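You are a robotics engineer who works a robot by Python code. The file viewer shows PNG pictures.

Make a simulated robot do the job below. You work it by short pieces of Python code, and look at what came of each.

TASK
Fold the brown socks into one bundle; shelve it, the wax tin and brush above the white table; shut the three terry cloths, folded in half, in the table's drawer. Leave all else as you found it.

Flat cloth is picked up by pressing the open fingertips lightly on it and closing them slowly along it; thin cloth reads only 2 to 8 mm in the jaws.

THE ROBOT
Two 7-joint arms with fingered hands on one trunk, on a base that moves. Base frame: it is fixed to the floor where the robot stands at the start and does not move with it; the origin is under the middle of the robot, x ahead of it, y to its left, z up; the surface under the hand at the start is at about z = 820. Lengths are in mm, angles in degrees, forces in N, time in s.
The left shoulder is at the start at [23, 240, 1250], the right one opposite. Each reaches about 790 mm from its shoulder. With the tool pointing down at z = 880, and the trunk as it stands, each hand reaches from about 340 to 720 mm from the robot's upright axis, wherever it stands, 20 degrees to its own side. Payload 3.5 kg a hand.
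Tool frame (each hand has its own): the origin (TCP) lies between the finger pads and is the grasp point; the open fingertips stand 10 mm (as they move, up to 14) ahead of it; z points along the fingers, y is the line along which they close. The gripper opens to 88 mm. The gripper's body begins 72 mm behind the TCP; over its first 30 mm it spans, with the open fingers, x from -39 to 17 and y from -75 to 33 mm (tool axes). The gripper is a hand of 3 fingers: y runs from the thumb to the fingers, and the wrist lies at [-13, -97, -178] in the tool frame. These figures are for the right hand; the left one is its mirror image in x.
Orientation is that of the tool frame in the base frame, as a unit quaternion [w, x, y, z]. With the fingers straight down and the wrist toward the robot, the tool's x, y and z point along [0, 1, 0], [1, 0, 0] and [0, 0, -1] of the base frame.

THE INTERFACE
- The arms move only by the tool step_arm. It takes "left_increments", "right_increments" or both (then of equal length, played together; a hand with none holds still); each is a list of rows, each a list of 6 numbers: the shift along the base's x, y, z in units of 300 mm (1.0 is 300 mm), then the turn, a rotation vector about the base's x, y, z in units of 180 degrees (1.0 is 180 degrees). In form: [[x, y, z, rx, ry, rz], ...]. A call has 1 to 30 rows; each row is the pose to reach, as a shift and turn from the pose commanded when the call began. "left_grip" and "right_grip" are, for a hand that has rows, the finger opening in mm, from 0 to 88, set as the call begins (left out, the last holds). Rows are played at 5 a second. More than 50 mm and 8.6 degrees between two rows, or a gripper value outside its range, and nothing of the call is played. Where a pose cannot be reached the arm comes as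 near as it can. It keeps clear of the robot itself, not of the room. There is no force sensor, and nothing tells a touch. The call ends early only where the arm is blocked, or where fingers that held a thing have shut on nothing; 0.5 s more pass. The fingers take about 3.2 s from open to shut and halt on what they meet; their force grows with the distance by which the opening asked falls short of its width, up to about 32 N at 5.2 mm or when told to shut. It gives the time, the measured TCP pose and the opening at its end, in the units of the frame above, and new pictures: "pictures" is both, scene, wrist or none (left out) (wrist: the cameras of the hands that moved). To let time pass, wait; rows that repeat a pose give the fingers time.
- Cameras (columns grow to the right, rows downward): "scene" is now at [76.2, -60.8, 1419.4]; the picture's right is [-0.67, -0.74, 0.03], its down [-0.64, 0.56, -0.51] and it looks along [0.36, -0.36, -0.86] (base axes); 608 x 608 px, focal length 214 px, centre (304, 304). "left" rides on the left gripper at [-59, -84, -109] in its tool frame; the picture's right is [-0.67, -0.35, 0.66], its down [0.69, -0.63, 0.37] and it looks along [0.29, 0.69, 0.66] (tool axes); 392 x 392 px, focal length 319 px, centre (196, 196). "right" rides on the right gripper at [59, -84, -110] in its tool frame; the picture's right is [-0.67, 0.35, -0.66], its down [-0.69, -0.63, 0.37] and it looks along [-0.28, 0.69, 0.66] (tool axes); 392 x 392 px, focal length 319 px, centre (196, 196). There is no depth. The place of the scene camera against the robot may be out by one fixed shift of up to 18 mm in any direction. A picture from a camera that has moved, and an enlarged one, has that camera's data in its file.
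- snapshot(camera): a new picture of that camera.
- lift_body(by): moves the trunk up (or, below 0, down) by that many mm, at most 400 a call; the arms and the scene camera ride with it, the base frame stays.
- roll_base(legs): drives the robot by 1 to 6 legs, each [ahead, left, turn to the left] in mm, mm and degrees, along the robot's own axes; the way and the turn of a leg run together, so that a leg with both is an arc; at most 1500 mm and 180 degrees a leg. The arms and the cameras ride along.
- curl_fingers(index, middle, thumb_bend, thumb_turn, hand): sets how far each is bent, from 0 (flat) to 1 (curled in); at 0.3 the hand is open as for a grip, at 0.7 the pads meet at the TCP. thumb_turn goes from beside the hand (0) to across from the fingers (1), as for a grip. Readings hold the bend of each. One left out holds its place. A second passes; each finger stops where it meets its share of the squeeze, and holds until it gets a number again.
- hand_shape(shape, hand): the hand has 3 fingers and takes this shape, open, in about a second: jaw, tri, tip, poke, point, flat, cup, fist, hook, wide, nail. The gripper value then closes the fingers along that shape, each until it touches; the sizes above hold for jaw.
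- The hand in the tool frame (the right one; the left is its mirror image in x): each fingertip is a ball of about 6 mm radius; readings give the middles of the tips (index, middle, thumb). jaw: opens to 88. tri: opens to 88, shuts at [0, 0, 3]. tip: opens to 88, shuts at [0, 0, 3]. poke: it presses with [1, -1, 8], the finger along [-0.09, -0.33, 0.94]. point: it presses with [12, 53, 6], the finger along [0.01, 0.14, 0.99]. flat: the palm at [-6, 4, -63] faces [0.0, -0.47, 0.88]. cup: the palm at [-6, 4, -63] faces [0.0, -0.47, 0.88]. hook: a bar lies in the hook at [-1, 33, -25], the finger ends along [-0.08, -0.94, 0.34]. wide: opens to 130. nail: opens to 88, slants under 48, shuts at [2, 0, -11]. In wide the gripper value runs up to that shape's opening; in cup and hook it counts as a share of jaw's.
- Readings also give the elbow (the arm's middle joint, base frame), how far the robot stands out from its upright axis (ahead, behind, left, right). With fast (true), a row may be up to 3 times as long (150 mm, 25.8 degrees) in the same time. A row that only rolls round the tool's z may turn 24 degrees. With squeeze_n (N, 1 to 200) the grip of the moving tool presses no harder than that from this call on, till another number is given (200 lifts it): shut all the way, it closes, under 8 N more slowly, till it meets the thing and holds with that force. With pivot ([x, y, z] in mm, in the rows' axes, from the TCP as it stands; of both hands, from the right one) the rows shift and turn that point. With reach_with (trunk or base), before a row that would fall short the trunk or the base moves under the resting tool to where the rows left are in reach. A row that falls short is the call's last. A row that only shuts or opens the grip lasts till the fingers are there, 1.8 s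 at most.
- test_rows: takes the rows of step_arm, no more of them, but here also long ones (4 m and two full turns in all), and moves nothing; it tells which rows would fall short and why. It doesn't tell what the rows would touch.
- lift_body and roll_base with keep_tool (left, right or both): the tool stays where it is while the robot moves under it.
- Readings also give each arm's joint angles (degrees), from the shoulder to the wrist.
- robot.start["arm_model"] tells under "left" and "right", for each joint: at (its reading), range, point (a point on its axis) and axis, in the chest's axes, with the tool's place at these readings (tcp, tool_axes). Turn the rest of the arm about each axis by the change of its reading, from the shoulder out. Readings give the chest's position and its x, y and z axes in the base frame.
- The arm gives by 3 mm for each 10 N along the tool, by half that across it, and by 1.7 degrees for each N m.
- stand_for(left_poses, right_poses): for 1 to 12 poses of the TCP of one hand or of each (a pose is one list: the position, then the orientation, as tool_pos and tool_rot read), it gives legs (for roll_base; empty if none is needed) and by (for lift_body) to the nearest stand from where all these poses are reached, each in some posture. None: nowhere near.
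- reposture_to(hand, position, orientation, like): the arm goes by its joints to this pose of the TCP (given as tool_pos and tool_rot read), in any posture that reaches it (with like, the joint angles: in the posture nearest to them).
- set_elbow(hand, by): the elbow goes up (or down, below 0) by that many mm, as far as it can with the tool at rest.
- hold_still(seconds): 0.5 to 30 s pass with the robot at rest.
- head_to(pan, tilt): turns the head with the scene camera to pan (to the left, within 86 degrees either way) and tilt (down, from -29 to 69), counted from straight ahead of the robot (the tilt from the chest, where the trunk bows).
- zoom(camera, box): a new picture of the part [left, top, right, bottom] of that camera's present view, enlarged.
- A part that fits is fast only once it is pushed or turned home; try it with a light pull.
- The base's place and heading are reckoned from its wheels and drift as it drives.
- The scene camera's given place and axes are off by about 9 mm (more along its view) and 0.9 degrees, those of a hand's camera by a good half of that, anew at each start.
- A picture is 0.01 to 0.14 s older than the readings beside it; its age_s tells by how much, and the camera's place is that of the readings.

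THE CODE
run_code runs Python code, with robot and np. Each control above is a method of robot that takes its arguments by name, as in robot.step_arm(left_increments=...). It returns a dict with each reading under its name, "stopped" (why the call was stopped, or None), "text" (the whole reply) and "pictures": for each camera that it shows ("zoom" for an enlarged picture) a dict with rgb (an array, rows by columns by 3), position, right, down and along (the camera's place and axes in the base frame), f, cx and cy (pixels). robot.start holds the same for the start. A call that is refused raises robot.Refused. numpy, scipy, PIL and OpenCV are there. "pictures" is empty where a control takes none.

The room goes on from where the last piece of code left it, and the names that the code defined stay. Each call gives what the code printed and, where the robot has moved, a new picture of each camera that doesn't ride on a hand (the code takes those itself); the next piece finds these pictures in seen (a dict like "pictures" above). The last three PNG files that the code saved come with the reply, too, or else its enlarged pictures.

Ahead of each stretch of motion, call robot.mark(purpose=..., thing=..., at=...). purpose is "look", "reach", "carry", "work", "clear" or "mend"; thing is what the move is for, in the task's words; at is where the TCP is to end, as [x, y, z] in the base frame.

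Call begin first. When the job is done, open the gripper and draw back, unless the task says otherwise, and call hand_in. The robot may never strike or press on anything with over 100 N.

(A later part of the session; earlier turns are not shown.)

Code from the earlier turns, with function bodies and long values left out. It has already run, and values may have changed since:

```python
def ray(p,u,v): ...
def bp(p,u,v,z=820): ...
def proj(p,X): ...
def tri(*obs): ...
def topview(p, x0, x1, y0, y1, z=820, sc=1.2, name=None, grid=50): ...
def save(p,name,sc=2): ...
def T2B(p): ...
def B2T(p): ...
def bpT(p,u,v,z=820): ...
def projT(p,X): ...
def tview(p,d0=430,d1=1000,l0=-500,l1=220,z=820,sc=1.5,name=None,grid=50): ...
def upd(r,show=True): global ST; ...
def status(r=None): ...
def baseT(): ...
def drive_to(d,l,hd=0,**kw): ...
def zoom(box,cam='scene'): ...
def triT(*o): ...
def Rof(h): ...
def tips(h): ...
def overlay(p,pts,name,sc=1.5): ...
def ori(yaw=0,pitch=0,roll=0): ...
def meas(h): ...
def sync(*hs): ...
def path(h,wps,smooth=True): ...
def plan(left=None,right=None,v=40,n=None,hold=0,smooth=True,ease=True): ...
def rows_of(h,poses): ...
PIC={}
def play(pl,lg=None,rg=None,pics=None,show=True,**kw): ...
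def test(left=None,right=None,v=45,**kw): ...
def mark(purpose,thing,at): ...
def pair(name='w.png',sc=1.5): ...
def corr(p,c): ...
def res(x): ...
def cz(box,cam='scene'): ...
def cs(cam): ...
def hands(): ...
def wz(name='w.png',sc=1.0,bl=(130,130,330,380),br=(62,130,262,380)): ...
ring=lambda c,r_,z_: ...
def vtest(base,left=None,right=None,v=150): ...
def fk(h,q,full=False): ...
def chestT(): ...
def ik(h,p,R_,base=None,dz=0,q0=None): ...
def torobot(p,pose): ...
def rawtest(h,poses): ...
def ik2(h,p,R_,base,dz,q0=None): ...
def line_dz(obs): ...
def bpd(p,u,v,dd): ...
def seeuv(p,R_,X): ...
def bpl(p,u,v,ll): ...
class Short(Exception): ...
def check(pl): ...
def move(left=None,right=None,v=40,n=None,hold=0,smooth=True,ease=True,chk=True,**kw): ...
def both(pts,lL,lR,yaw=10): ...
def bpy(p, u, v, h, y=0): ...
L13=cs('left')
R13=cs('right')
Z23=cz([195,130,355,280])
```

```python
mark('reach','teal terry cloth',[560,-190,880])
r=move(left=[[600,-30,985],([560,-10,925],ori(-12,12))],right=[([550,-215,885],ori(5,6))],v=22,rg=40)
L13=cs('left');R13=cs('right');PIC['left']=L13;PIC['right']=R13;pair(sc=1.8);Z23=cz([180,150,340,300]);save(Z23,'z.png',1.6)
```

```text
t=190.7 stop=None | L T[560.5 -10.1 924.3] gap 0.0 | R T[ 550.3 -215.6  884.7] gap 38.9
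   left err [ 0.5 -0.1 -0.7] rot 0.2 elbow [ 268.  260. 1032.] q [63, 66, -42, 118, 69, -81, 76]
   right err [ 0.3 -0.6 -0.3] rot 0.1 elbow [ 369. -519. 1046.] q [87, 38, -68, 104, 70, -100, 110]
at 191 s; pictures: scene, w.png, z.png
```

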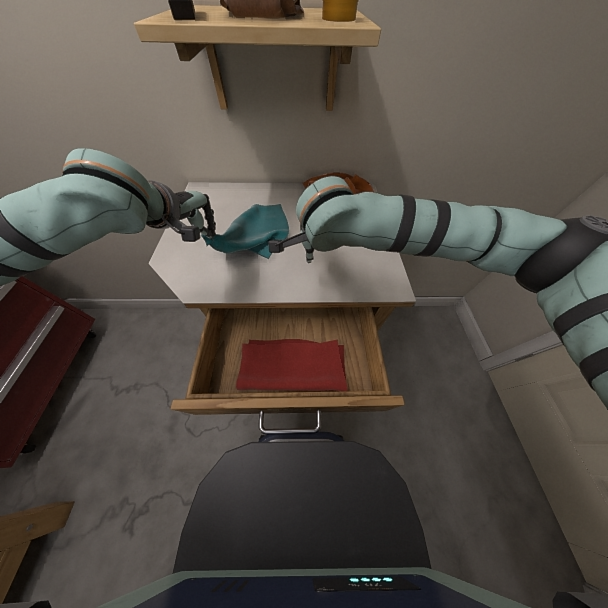

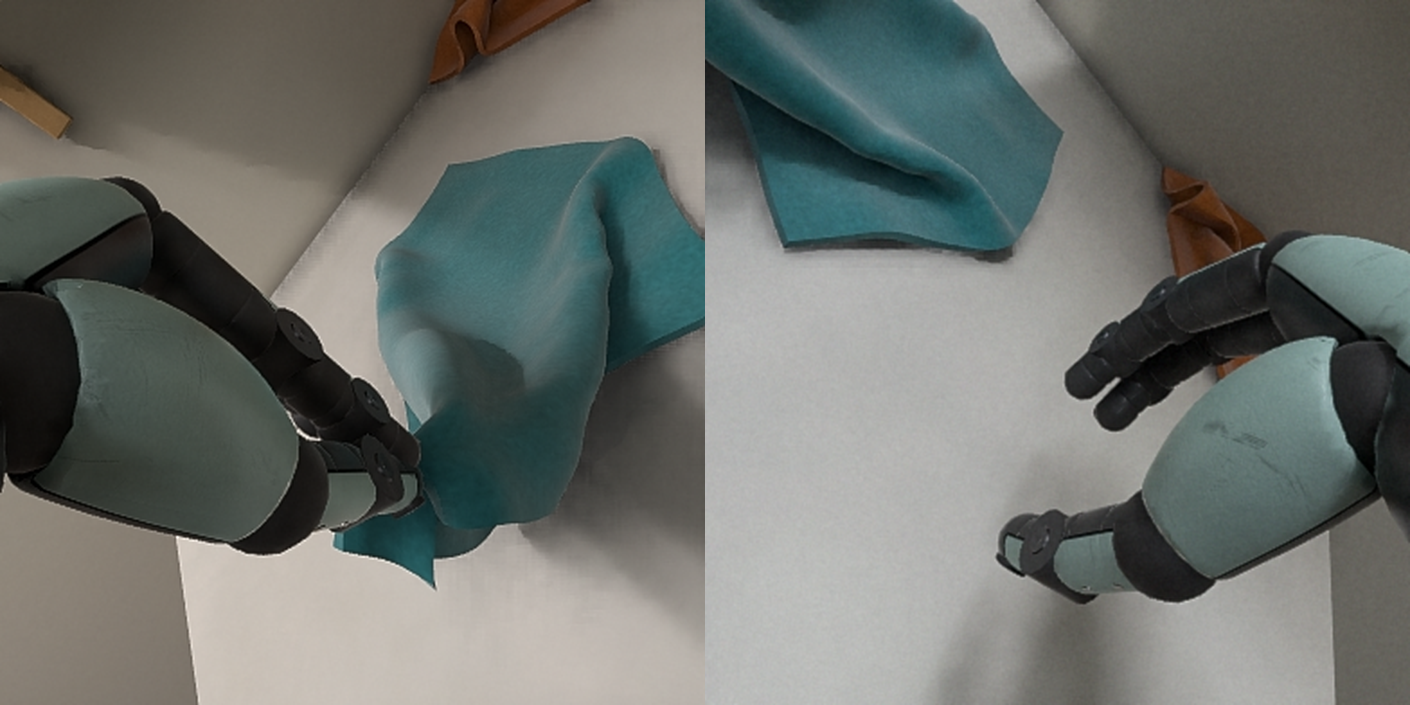

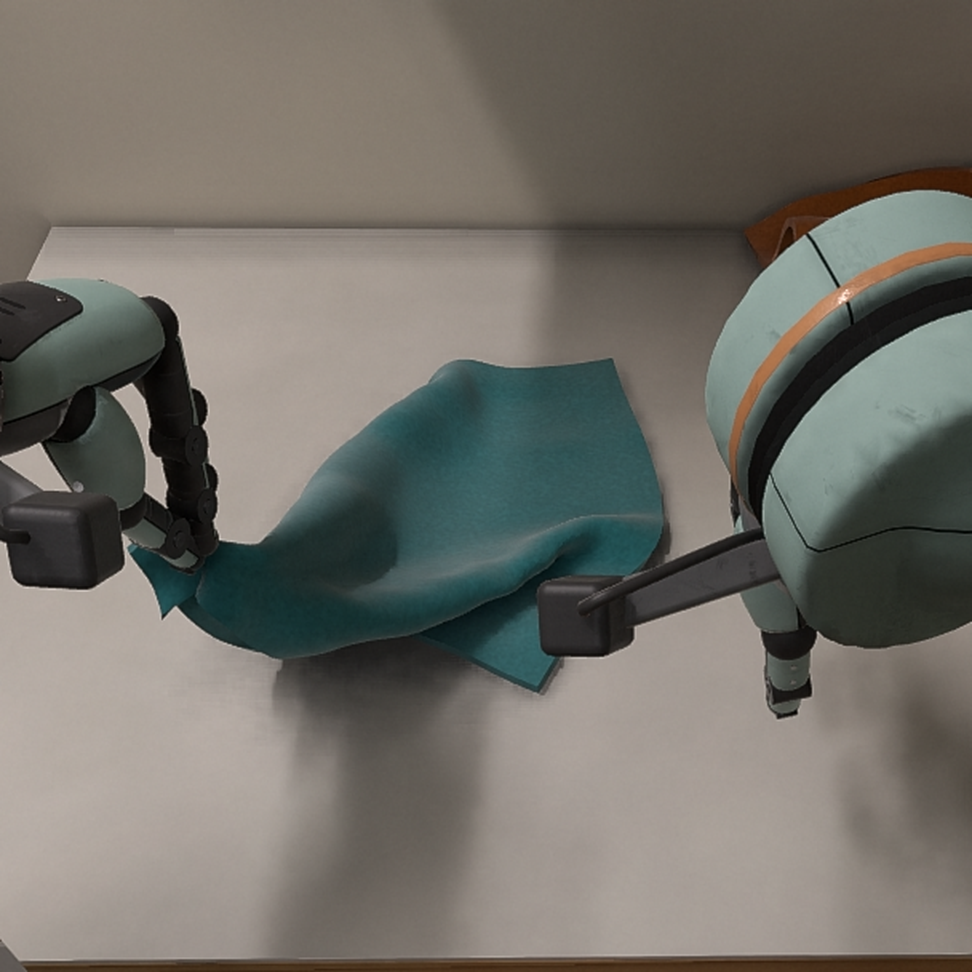

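```python
c1=bpT(Z23,540/1.6,688/1.6,825);c2=bpT(R13,(785-705)/1.8,245/1.8,825)
print(c1,c2,'front edge',bpT(Z23,420/1.6,632/1.6,825),bpT(R13,(740-705)/1.8,100/1.8,825),'right edge',bpT(R13,(880-705)/1.8,236/1.8,825),bpT(R13,(990-705)/1.8,255/1.8,825),'ridge',[bpT(R13,(u-705)/1.8,v/1.8,845).round() for u,v in [(800,115),(870,160),(935,178)]])
ORt=ori(8,2)
mark('reach','teal terry cloth',[620,-110,862])
r=move(right=[([590,-150,880],ori(7,4)),([618,-112,862],ORt)],v=28)
R14=cs('right');T_=tips('right').copy();T_[:,2]=826;overlay(R14,T_,'wr.png',2)
```

```text
[ 581.4  -117.52  825.  ] [ 580.31 -118.7   825.  ] front edge [614.71 -61.79 825.  ] [610.5  -69.01 825.  ] right edge [ 616.6  -132.02  825.  ] [ 662.22 -164.43  825.  ] ridge [array([605., -90., 845.]), array([ 617., -112.,  845.]), array([ 640., -128.,  845.])]
t=192.4 stop=None | L T[560.8  -9.9 924.5] gap 0.0 | R T[ 618.  -111.8  862. ] gap 38.9
   right err [0.  0.2 0. ] rot 0.3 elbow [ 374. -391. 1042.] q [93, 14, -67, 64, 68, -85, 89]
at 192 s; pictures: scene, wr.png
```

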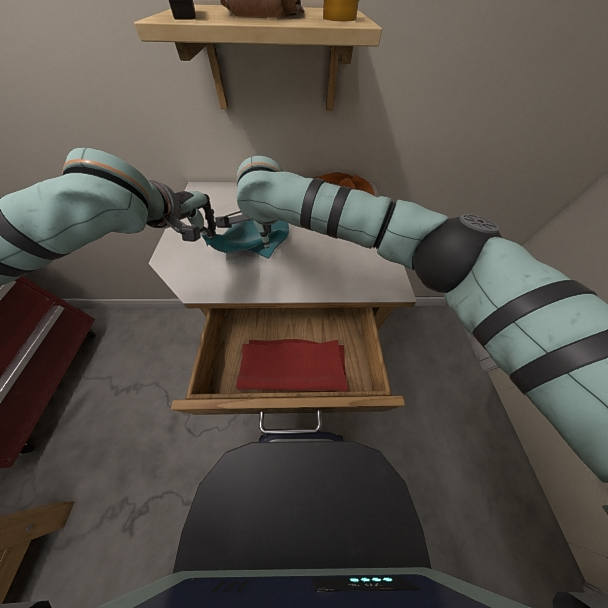

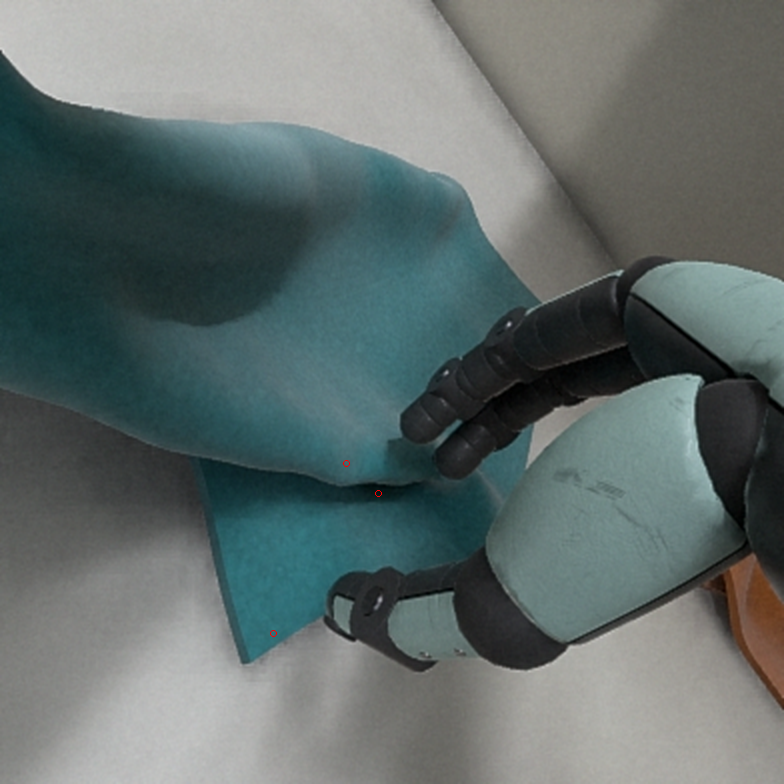

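```python
mark('reach','teal terry cloth',[612,-110,872])
r=move(left=[[630,10,935]],right=[[612,-110,875]],v=18)
R14=cs('right');T_=tips('right').copy();T_[:,2]=826;overlay(R14,T_,'wr.png',2);save(cs('left'),'wl.png',1.6)
```

```text
t=193.8 stop=None | L T[630.2   9.8 934.2] gap 0.0 | R T[ 612.2 -109.9  873.8] gap 38.9
   left err [ 0.2 -0.2 -0.8] rot 0.2 elbow [ 292.  238. 1033.] q [68, 61, -42, 100, 72, -75, 61]
   right err [ 0.2  0.1 -1.2] rot 0.1 elbow [ 376. -393. 1046.] q [94, 15, -66, 66, 69, -88, 90]
at 194 s; pictures: scene, wr.png, wl.png
```

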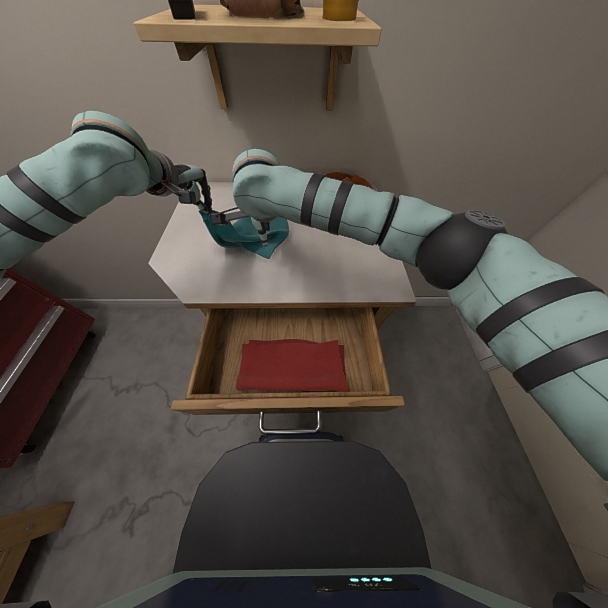

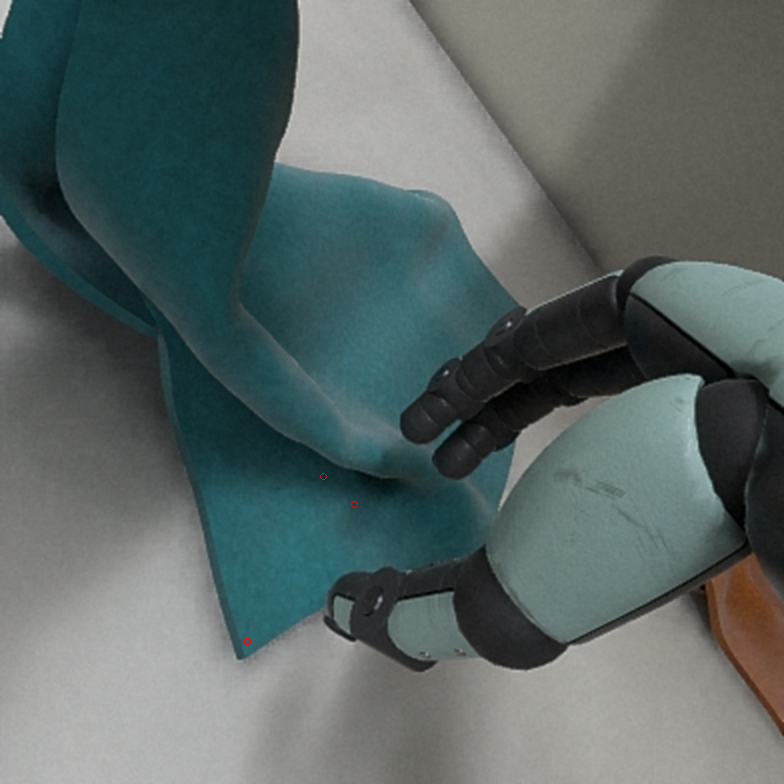

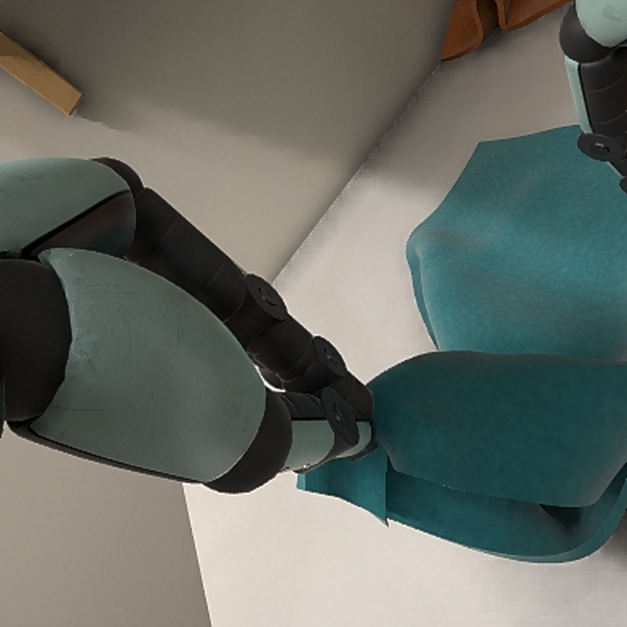

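```python
mark('reach','teal terry cloth',[615,-108,829])
r=move(right=[[601,-111,858],[602,-110,842],([614,-107,838],ori(8,1)),[615,-107,829.5]],v=11)
hands();save(cs('right'),'w0.png',1.6)
r=move(right=[[615,-107,829]],n=1,rg=0,squeeze_n=18)
hands();save(cs('right'),'wr.png',1.6)
```

```text
t=195.6 stop=None | L T[629.5   9.6 935.4] gap 0.0 | R T[ 614.9 -106.7  832.2] gap 39.3
   right err [-0.1  0.3  2.7] rot 0.1 elbow [ 370. -382. 1029.] q [92, 12, -69, 60, 66, -81, 88]
left bend [0.73, 0.69, 0.7, 1.0] tips [[-3.6, -4.1, 0.8], [5.1, 4.6, 5.0], [1.0, -8.6, 3.3]] tipz [933.8 931.5 930.4]
right bend [0.52, 0.52, 0.53, 1.0] tips [[4.5, 25.8, 2.9], [-9.2, 26.1, 2.9], [-0.1, -27.5, 2.4]] tipz [829.7 829.8 829.3]
t=198.3 stop=None | L T[629.8   9.8 935.1] gap 0.0 | R T[ 615.1 -106.8  832.8] gap 0.0
   right err [0.1 0.2 3.8] rot 0.2 elbow [ 370. -381. 1030.] q [92, 12, -69, 60, 66, -81, 88]
left bend [0.73, 0.69, 0.7, 1.0] tips [[-3.6, -4.1, 0.8], [5.1, 4.6, 5.0], [1.0, -8.6, 3.3]] tipz [933.5 931.2 930.1]
right bend [0.69, 0.7, 0.7, 1.0] tips [[6.5, 3.5, 4.3], [-7.4, 4.9, 4.4], [-0.3, -10.5, 2.8]] tipz [828.5 828.5 829.8]
at 198 s; pictures: scene, w0.png, wr.png
```

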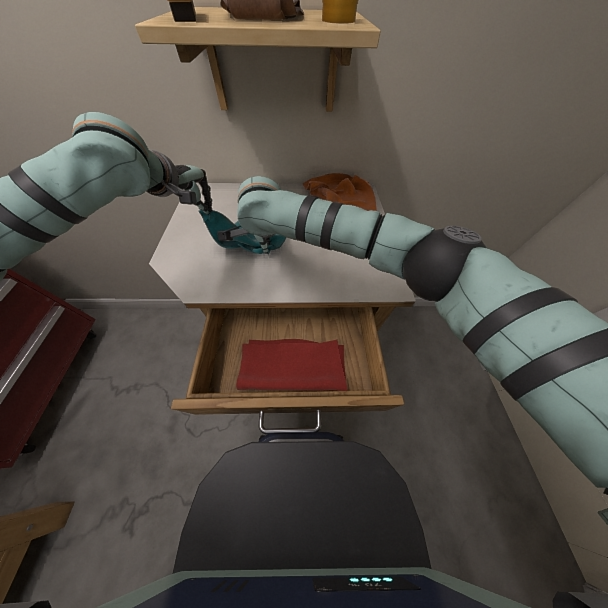

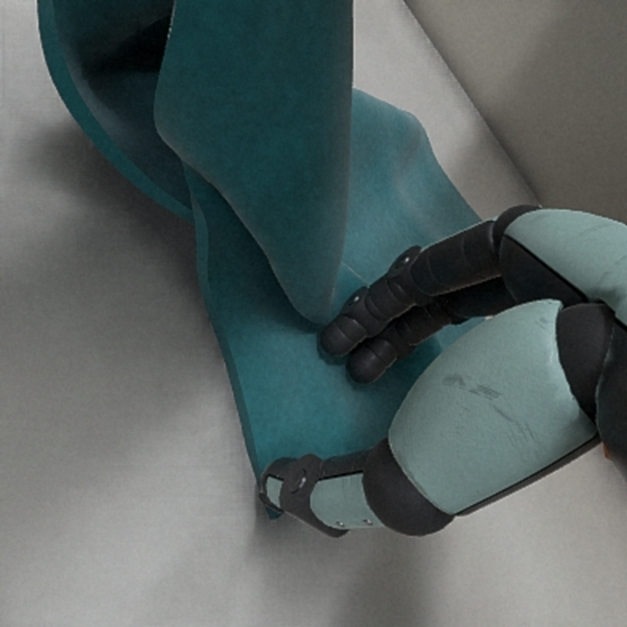

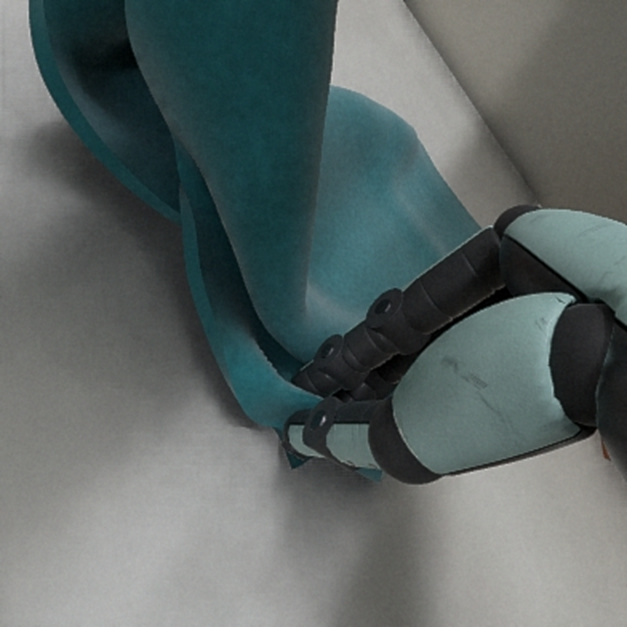

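```python
mark('work','teal terry cloth',[640,-185,1052])
r=move(left=[([632,-25,975],ori(-15,16)),([640,-98,1054],ori(-20,24))],right=[[616,-120,865],([628,-195,970],ori(22,14)),([640,-272,1054],ori(33,24))],v=24)
hands();PIC['left']=cs('left');PIC['right']=cs('right');pair();Z24=cz([195,100,415,300]);save(Z24,'z.png',1.6)
```

```text
t=202.1 stop=None | L T[ 640.9  -99.1 1053.9] gap 0.0 | R T[ 640.2 -272.3 1054. ] gap 0.0
   left err [ 0.9 -1.1 -0.1] rot 0.3 elbow [ 338.  185. 1065.] q [82, 52, -41, 100, 69, -78, 64]
   right err [ 0.2 -0.3 -0. ] rot 0.3 elbow [ 342. -591. 1098.] q [90, 54, -52, 94, 78, -62, 49]
left bend [0.72, 0.69, 0.7, 1.0] tips [[-3.6, -4.1, 0.8], [5.1, 4.6, 5.0], [1.0, -8.6, 3.3]] tipz [1051.5 1051.2 1047.4]
right bend [0.68, 0.7, 0.7, 1.0] tips [[5.0, 2.9, 3.6], [-11.6, 4.6, 4.3], [-0.6, -9.5, 2.3]] tipz [1051.9 1052.  1048. ]
at 203 s; pictures: scene, w.png, z.png
```

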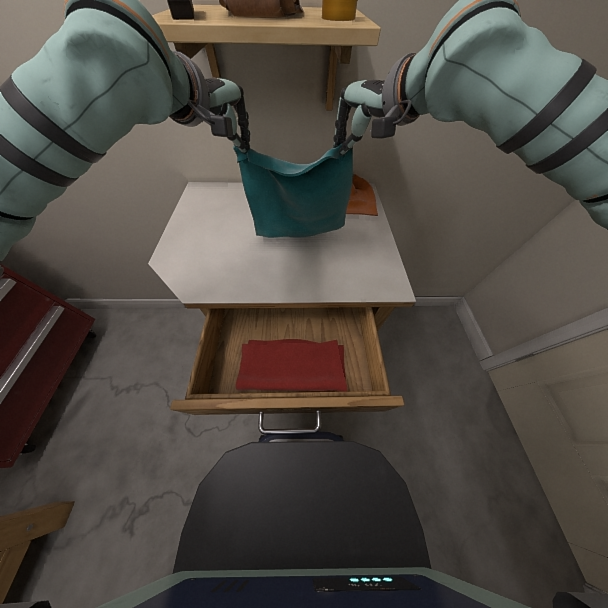

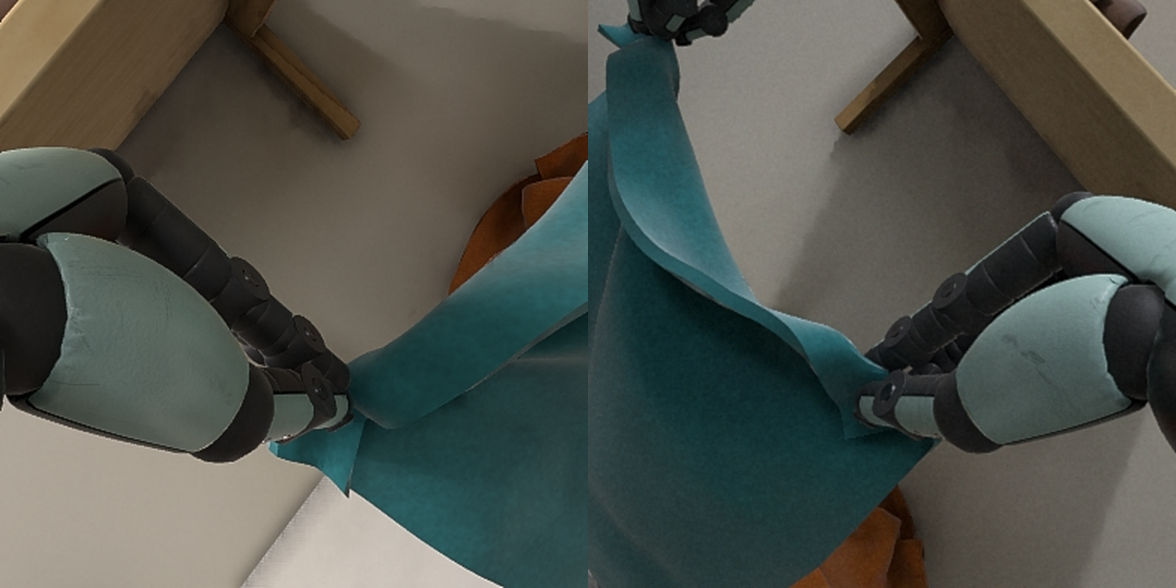

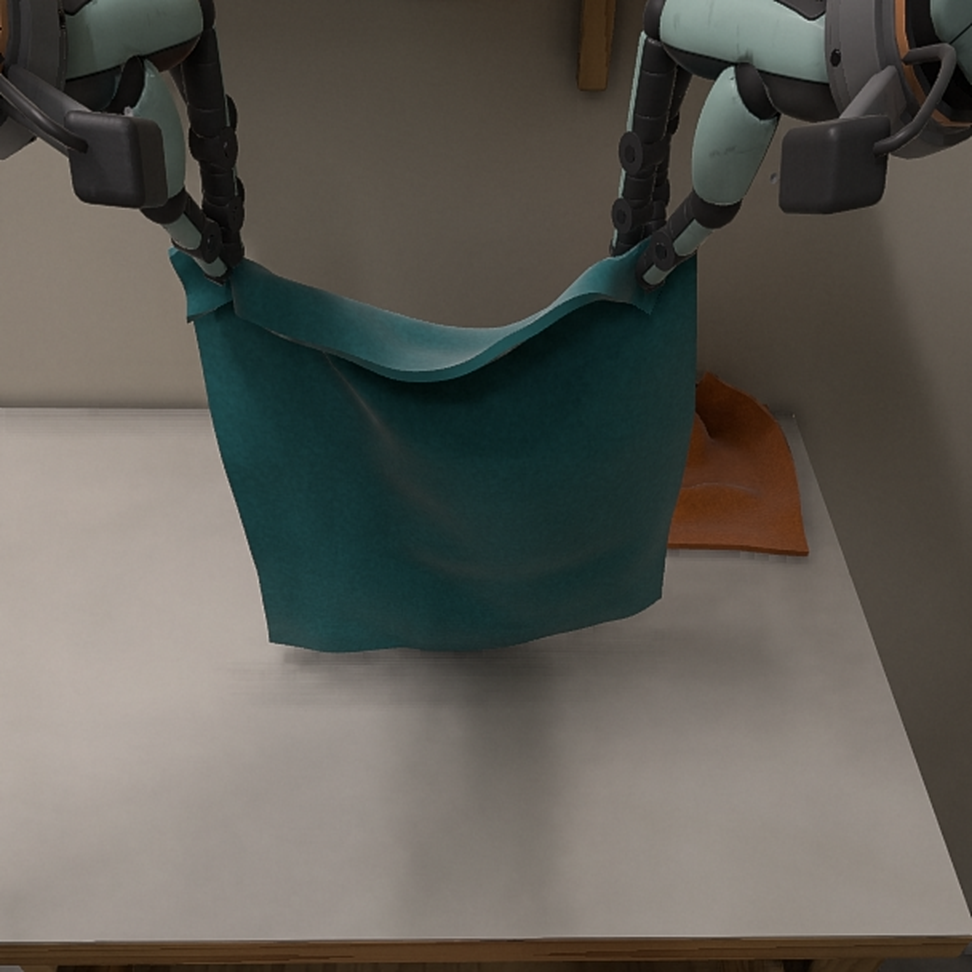

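```python
mark('work','teal terry cloth',[520,-185,903])
r=move(left=[([662,-90,1052],ori(-20,26)),[640,-90,1020],[596,-90,975],[552,-90,932],([518,-90,905],ori(-20,14))],
       right=[([660,-281,1046],ori(28,26)),[638,-281,1014],[594,-281,969],[550,-281,927],([516,-281,901],ori(28,14))],v=22)
PIC['left']=cs('left');PIC['right']=cs('right');pair();Z25=cz([205,170,405,320]);save(Z25,'z.png',1.6)
```

```text
t=205.9 stop=None | L T[517.9 -90.8 905. ] gap 0.0 | R T[ 515.8 -280.5  901.1] gap 0.0
   left err [-0.1 -0.8  0. ] rot 0.4 elbow [288. 231. 998.] q [63, 57, -45, 126, 62, -86, 82]
   right err [-0.2  0.5  0.1] rot 0.3 elbow [ 310. -629. 1034.] q [73, 58, -58, 123, 60, -75, 80]
at 206 s; pictures: scene, w.png, z.png
```

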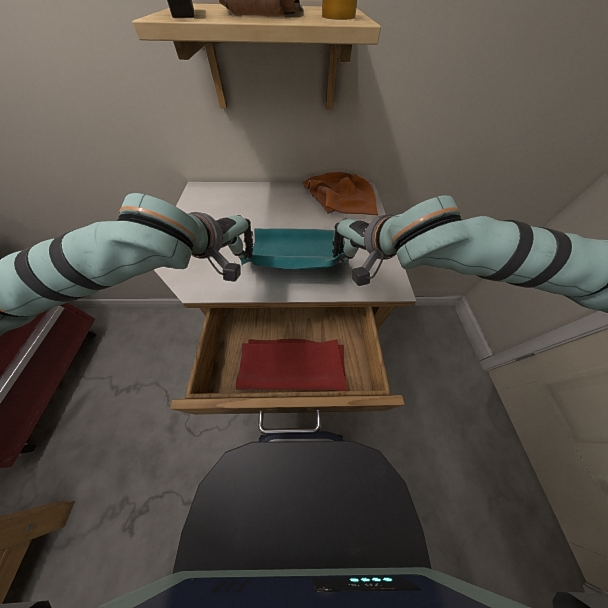

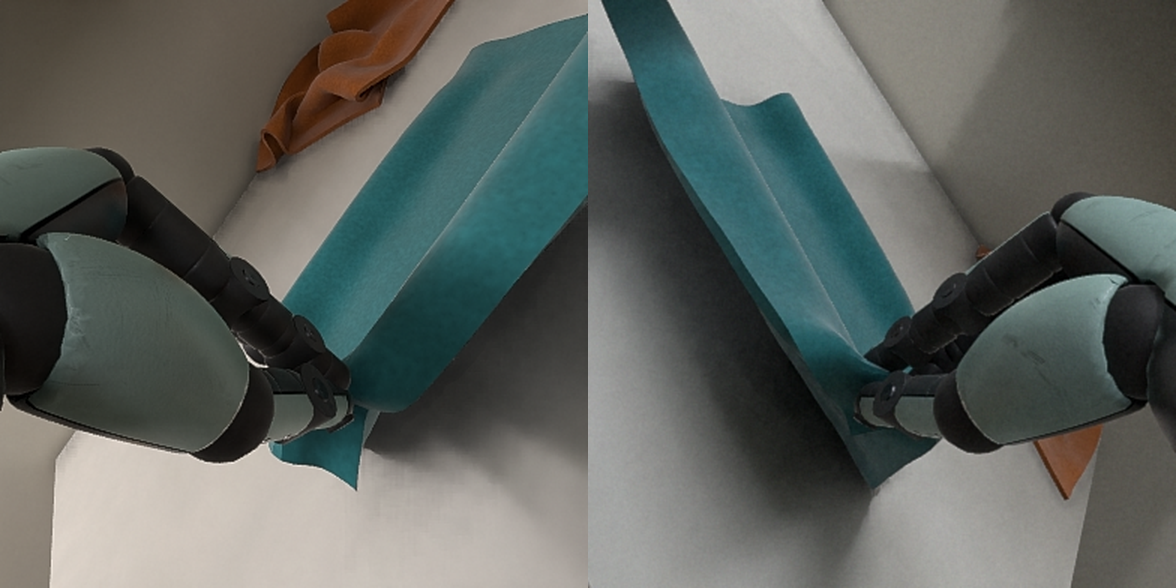

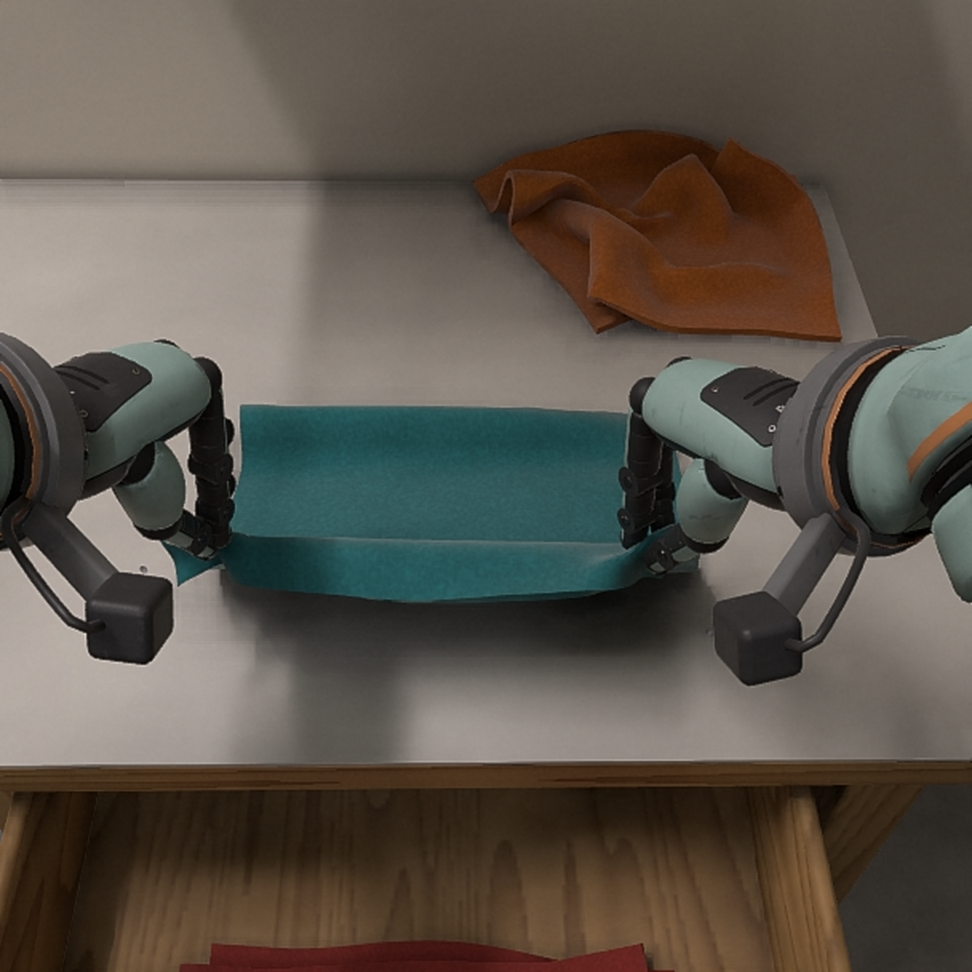

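```python
print(triT((Z25,241/1.6,405/1.6),(PIC['right'],202/1.5,94/1.5)),bpT(Z25,241/1.6,405/1.6,826),bpT(Z25,620/1.6,413/1.6,826))
save(cz([70,20,220,170],'right'),'wr.png',2);save(cz([250,0,392,142],'left'),'wl.png',2)
```

```text
(array([676.2, -72.7, 840.9]), 0.3) [695.44 -67.62 826.  ] [ 690.22 -291.04  826.  ]
at 206 s; pictures: wr.png, wl.png
```

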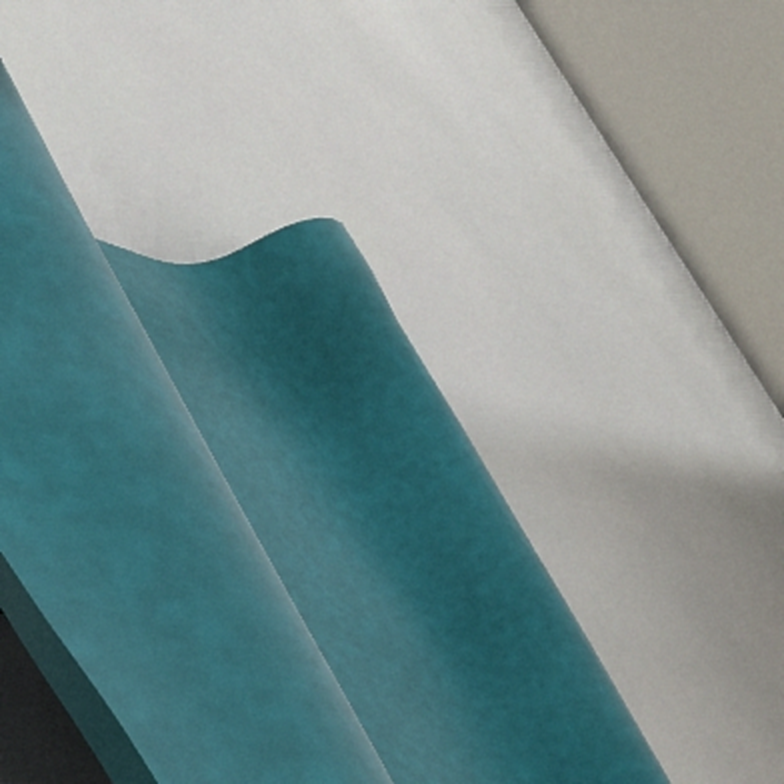

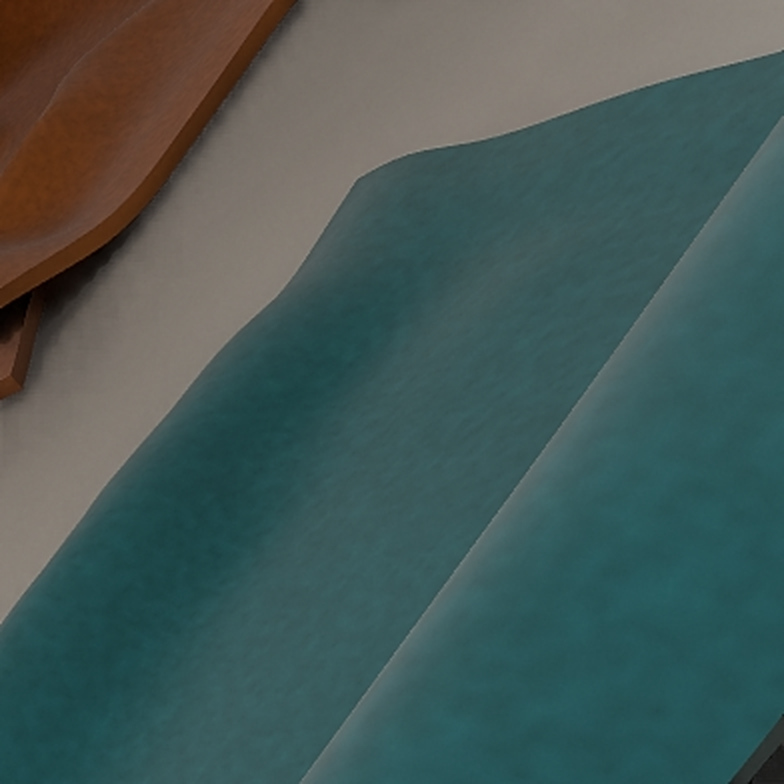

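```python
mark('mend','teal terry cloth',[455,-185,895])
r=move(left=[([457,-90,897],ori(-20,8))],right=[([455,-281,894],ori(28,8))],v=16)
PIC['left']=cs('left');PIC['right']=cs('right');pair();Z25=cz([205,180,405,330]);save(Z25,'z.png',1.6)
```

```text
t=207.3 stop=None | L T[457.5 -90.4 897. ] gap 0.0 | R T[ 454.5 -280.9  894.3] gap 0.0
   left err [ 0.5 -0.4  0. ] rot 0.3 elbow [ 286.  237. 1007.] q [64, 60, -47, 135, 70, -97, 92]
   right err [-0.5  0.1  0.3] rot 0.4 elbow [ 308. -633. 1041.] q [74, 60, -60, 133, 67, -86, 90]
at 207 s; pictures: scene, w.png, z.png
```

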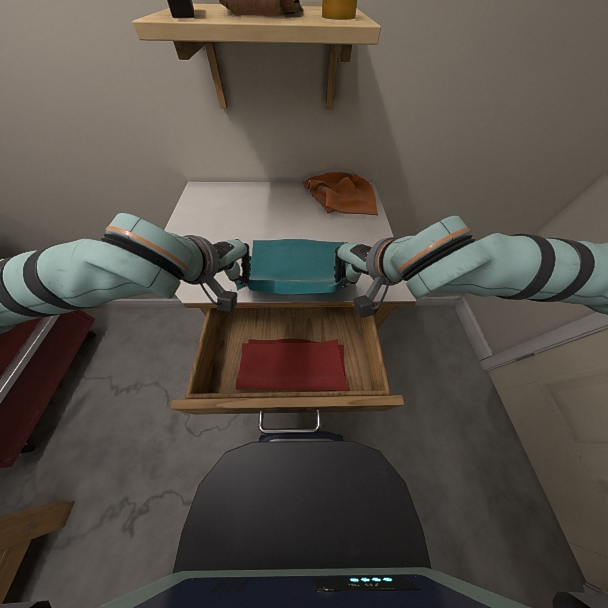

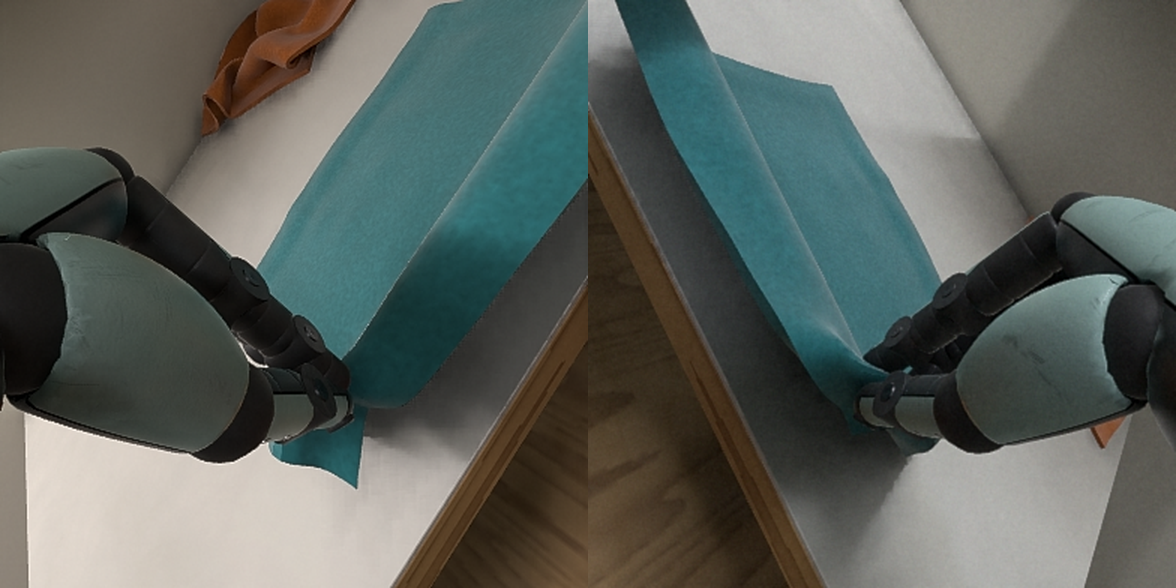

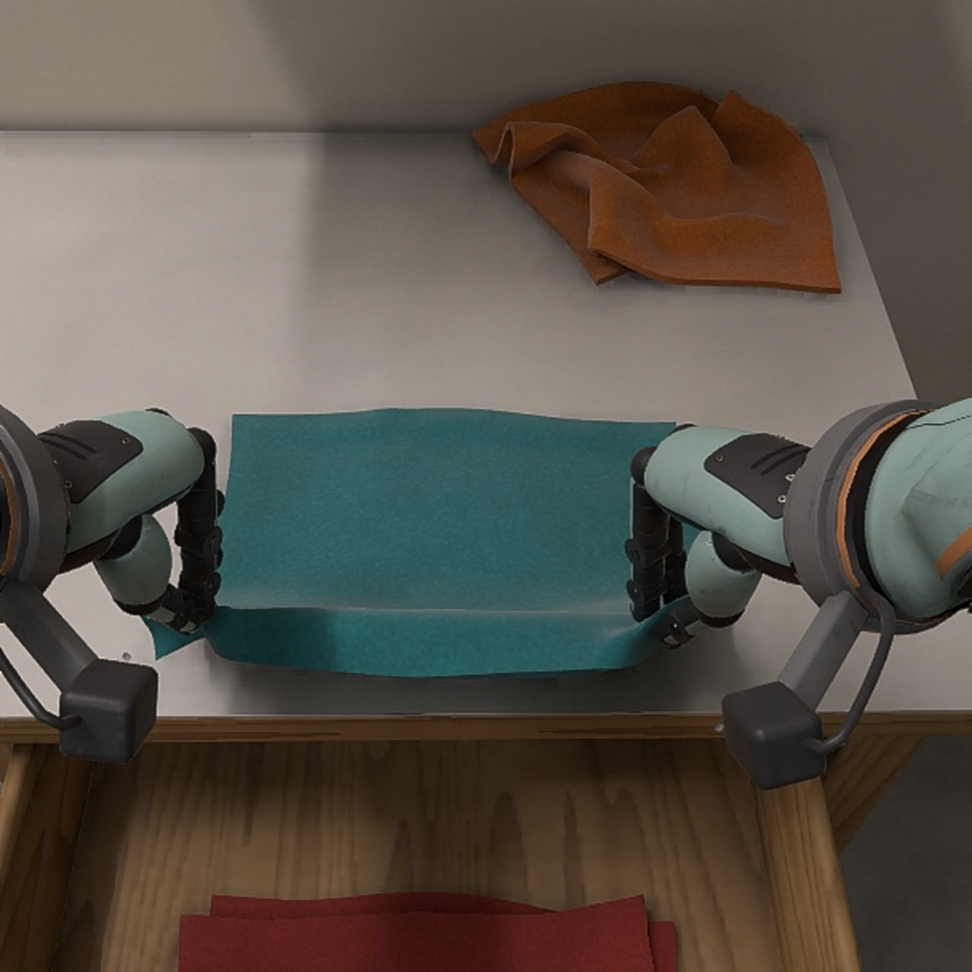

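```python
FL=bpT(Z25,233/1.6,414/1.6,826);FR=bpT(Z25,674/1.6,423/1.6,826);print(FL,FR,bpT(Z25,430/1.6,408/1.6,826),triT((Z25,233/1.6,414/1.6),(PIC['right'],245/1.5,86/1.5)))
dl=FL[0]-36;dr=FR[0]-34;lL=FL[1]-30;lR=FR[1]+30;print(dl,dr,lL,lR)
mark('work','teal terry cloth',[(dl+dr)/2,-185,850])
r=move(left=[[490,-91,900],[545,-93,888],[dl-22,lL,868],([dl,lL,848],ori(-18,-4))],right=[[488,-281,898],[543,-282,886],[dr-22,lR,867],([dr,lR,848],ori(26,-4))],v=18)
PIC['left']=cs('left');PIC['right']=cs('right');pair();Z26=cz([205,180,405,330]);save(Z26,'z.png',1.6)
```

```text
[645.98 -69.23 826.  ] [ 640.53 -317.99  826.  ] [ 651.8  -180.28  826.  ] (array([653.8, -67.7, 820.3]), 1.0)
609.9809900214763 606.5254368496787 -99.22511476174994 -287.98725002503215
t=210.7 stop=None | L T[610.5 -99.7 847.6] gap 0.0 | R T[ 606.2 -287.5  847.5] gap 0.0
   left err [ 0.5 -0.4 -0.4] rot 0.2 elbow [342. 153. 999.] q [74, 42, -51, 88, 77, -86, 63]
   right err [-0.3  0.5 -0.5] rot 0.3 elbow [ 352. -560. 1031.] q [81, 44, -62, 87, 82, -75, 56]
at 211 s; pictures: scene, w.png, z.png
```

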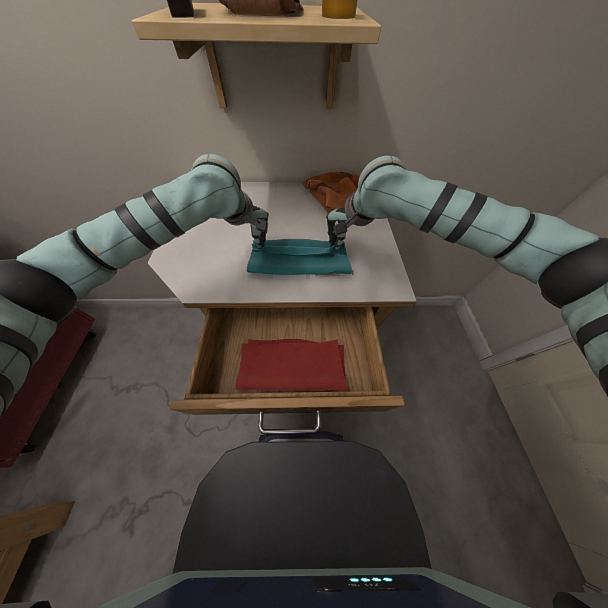

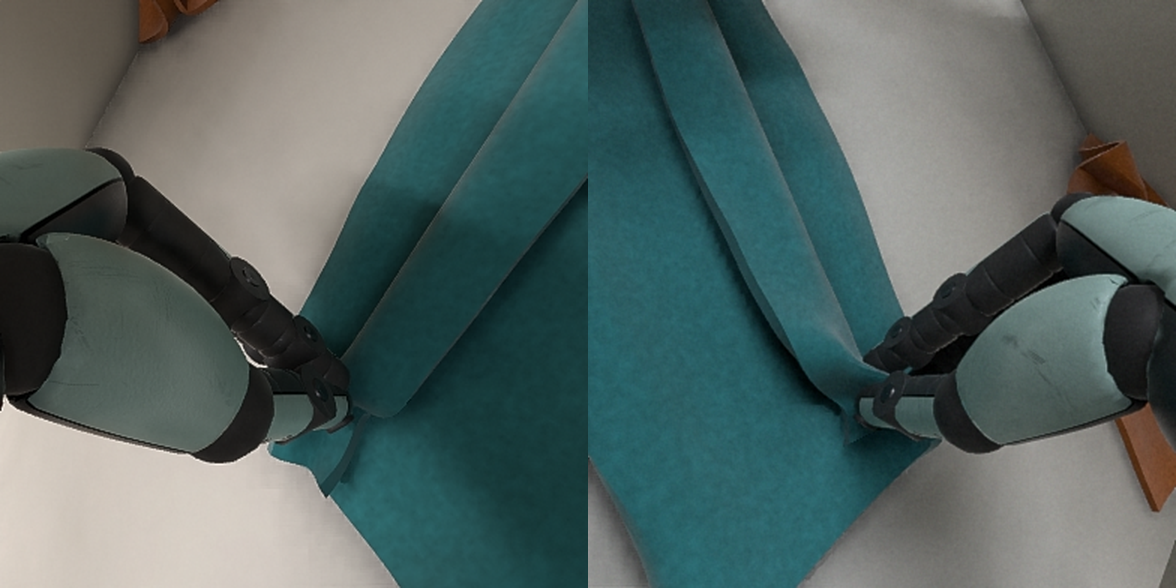

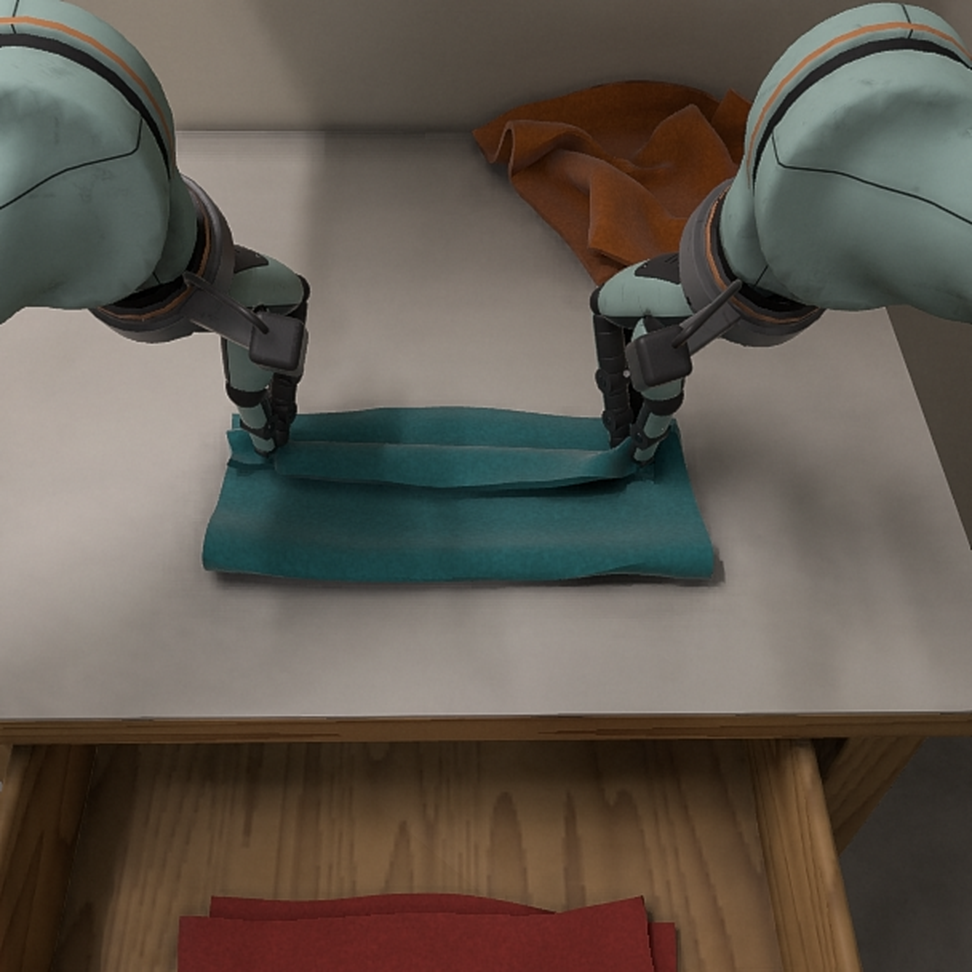

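```python
mark('clear','teal terry cloth',[570,-190,905])
r=move(left=[[622,-99,858]],right=[[618,-288,858]],n=5,ease=False,lg=44,rg=44,show=False)
r=move(left=[[632,-97,885],([575,-90,910],ori(-10,6))],right=[[628,-290,885],([572,-296,910],ori(12,6))],v=24)
PIC['left']=cs('left');PIC['right']=cs('right');pair();Z26=cz([205,180,405,330]);save(Z26,'z.png',1.6)
```

```text
t=214.1 stop=None | L T[575.4 -90.5 910.5] gap 44.1 | R T[ 571.9 -295.5  909.6] gap 43.9
   left err [ 0.4 -0.5  0.5] rot 0.2 elbow [ 327.  189. 1018.] q [73, 50, -48, 108, 72, -95, 85]
   right err [-0.1  0.5 -0.4] rot 0.2 elbow [ 339. -593. 1061.] q [83, 53, -62, 108, 72, -87, 89]
at 214 s; pictures: scene, w.png, z.png
```

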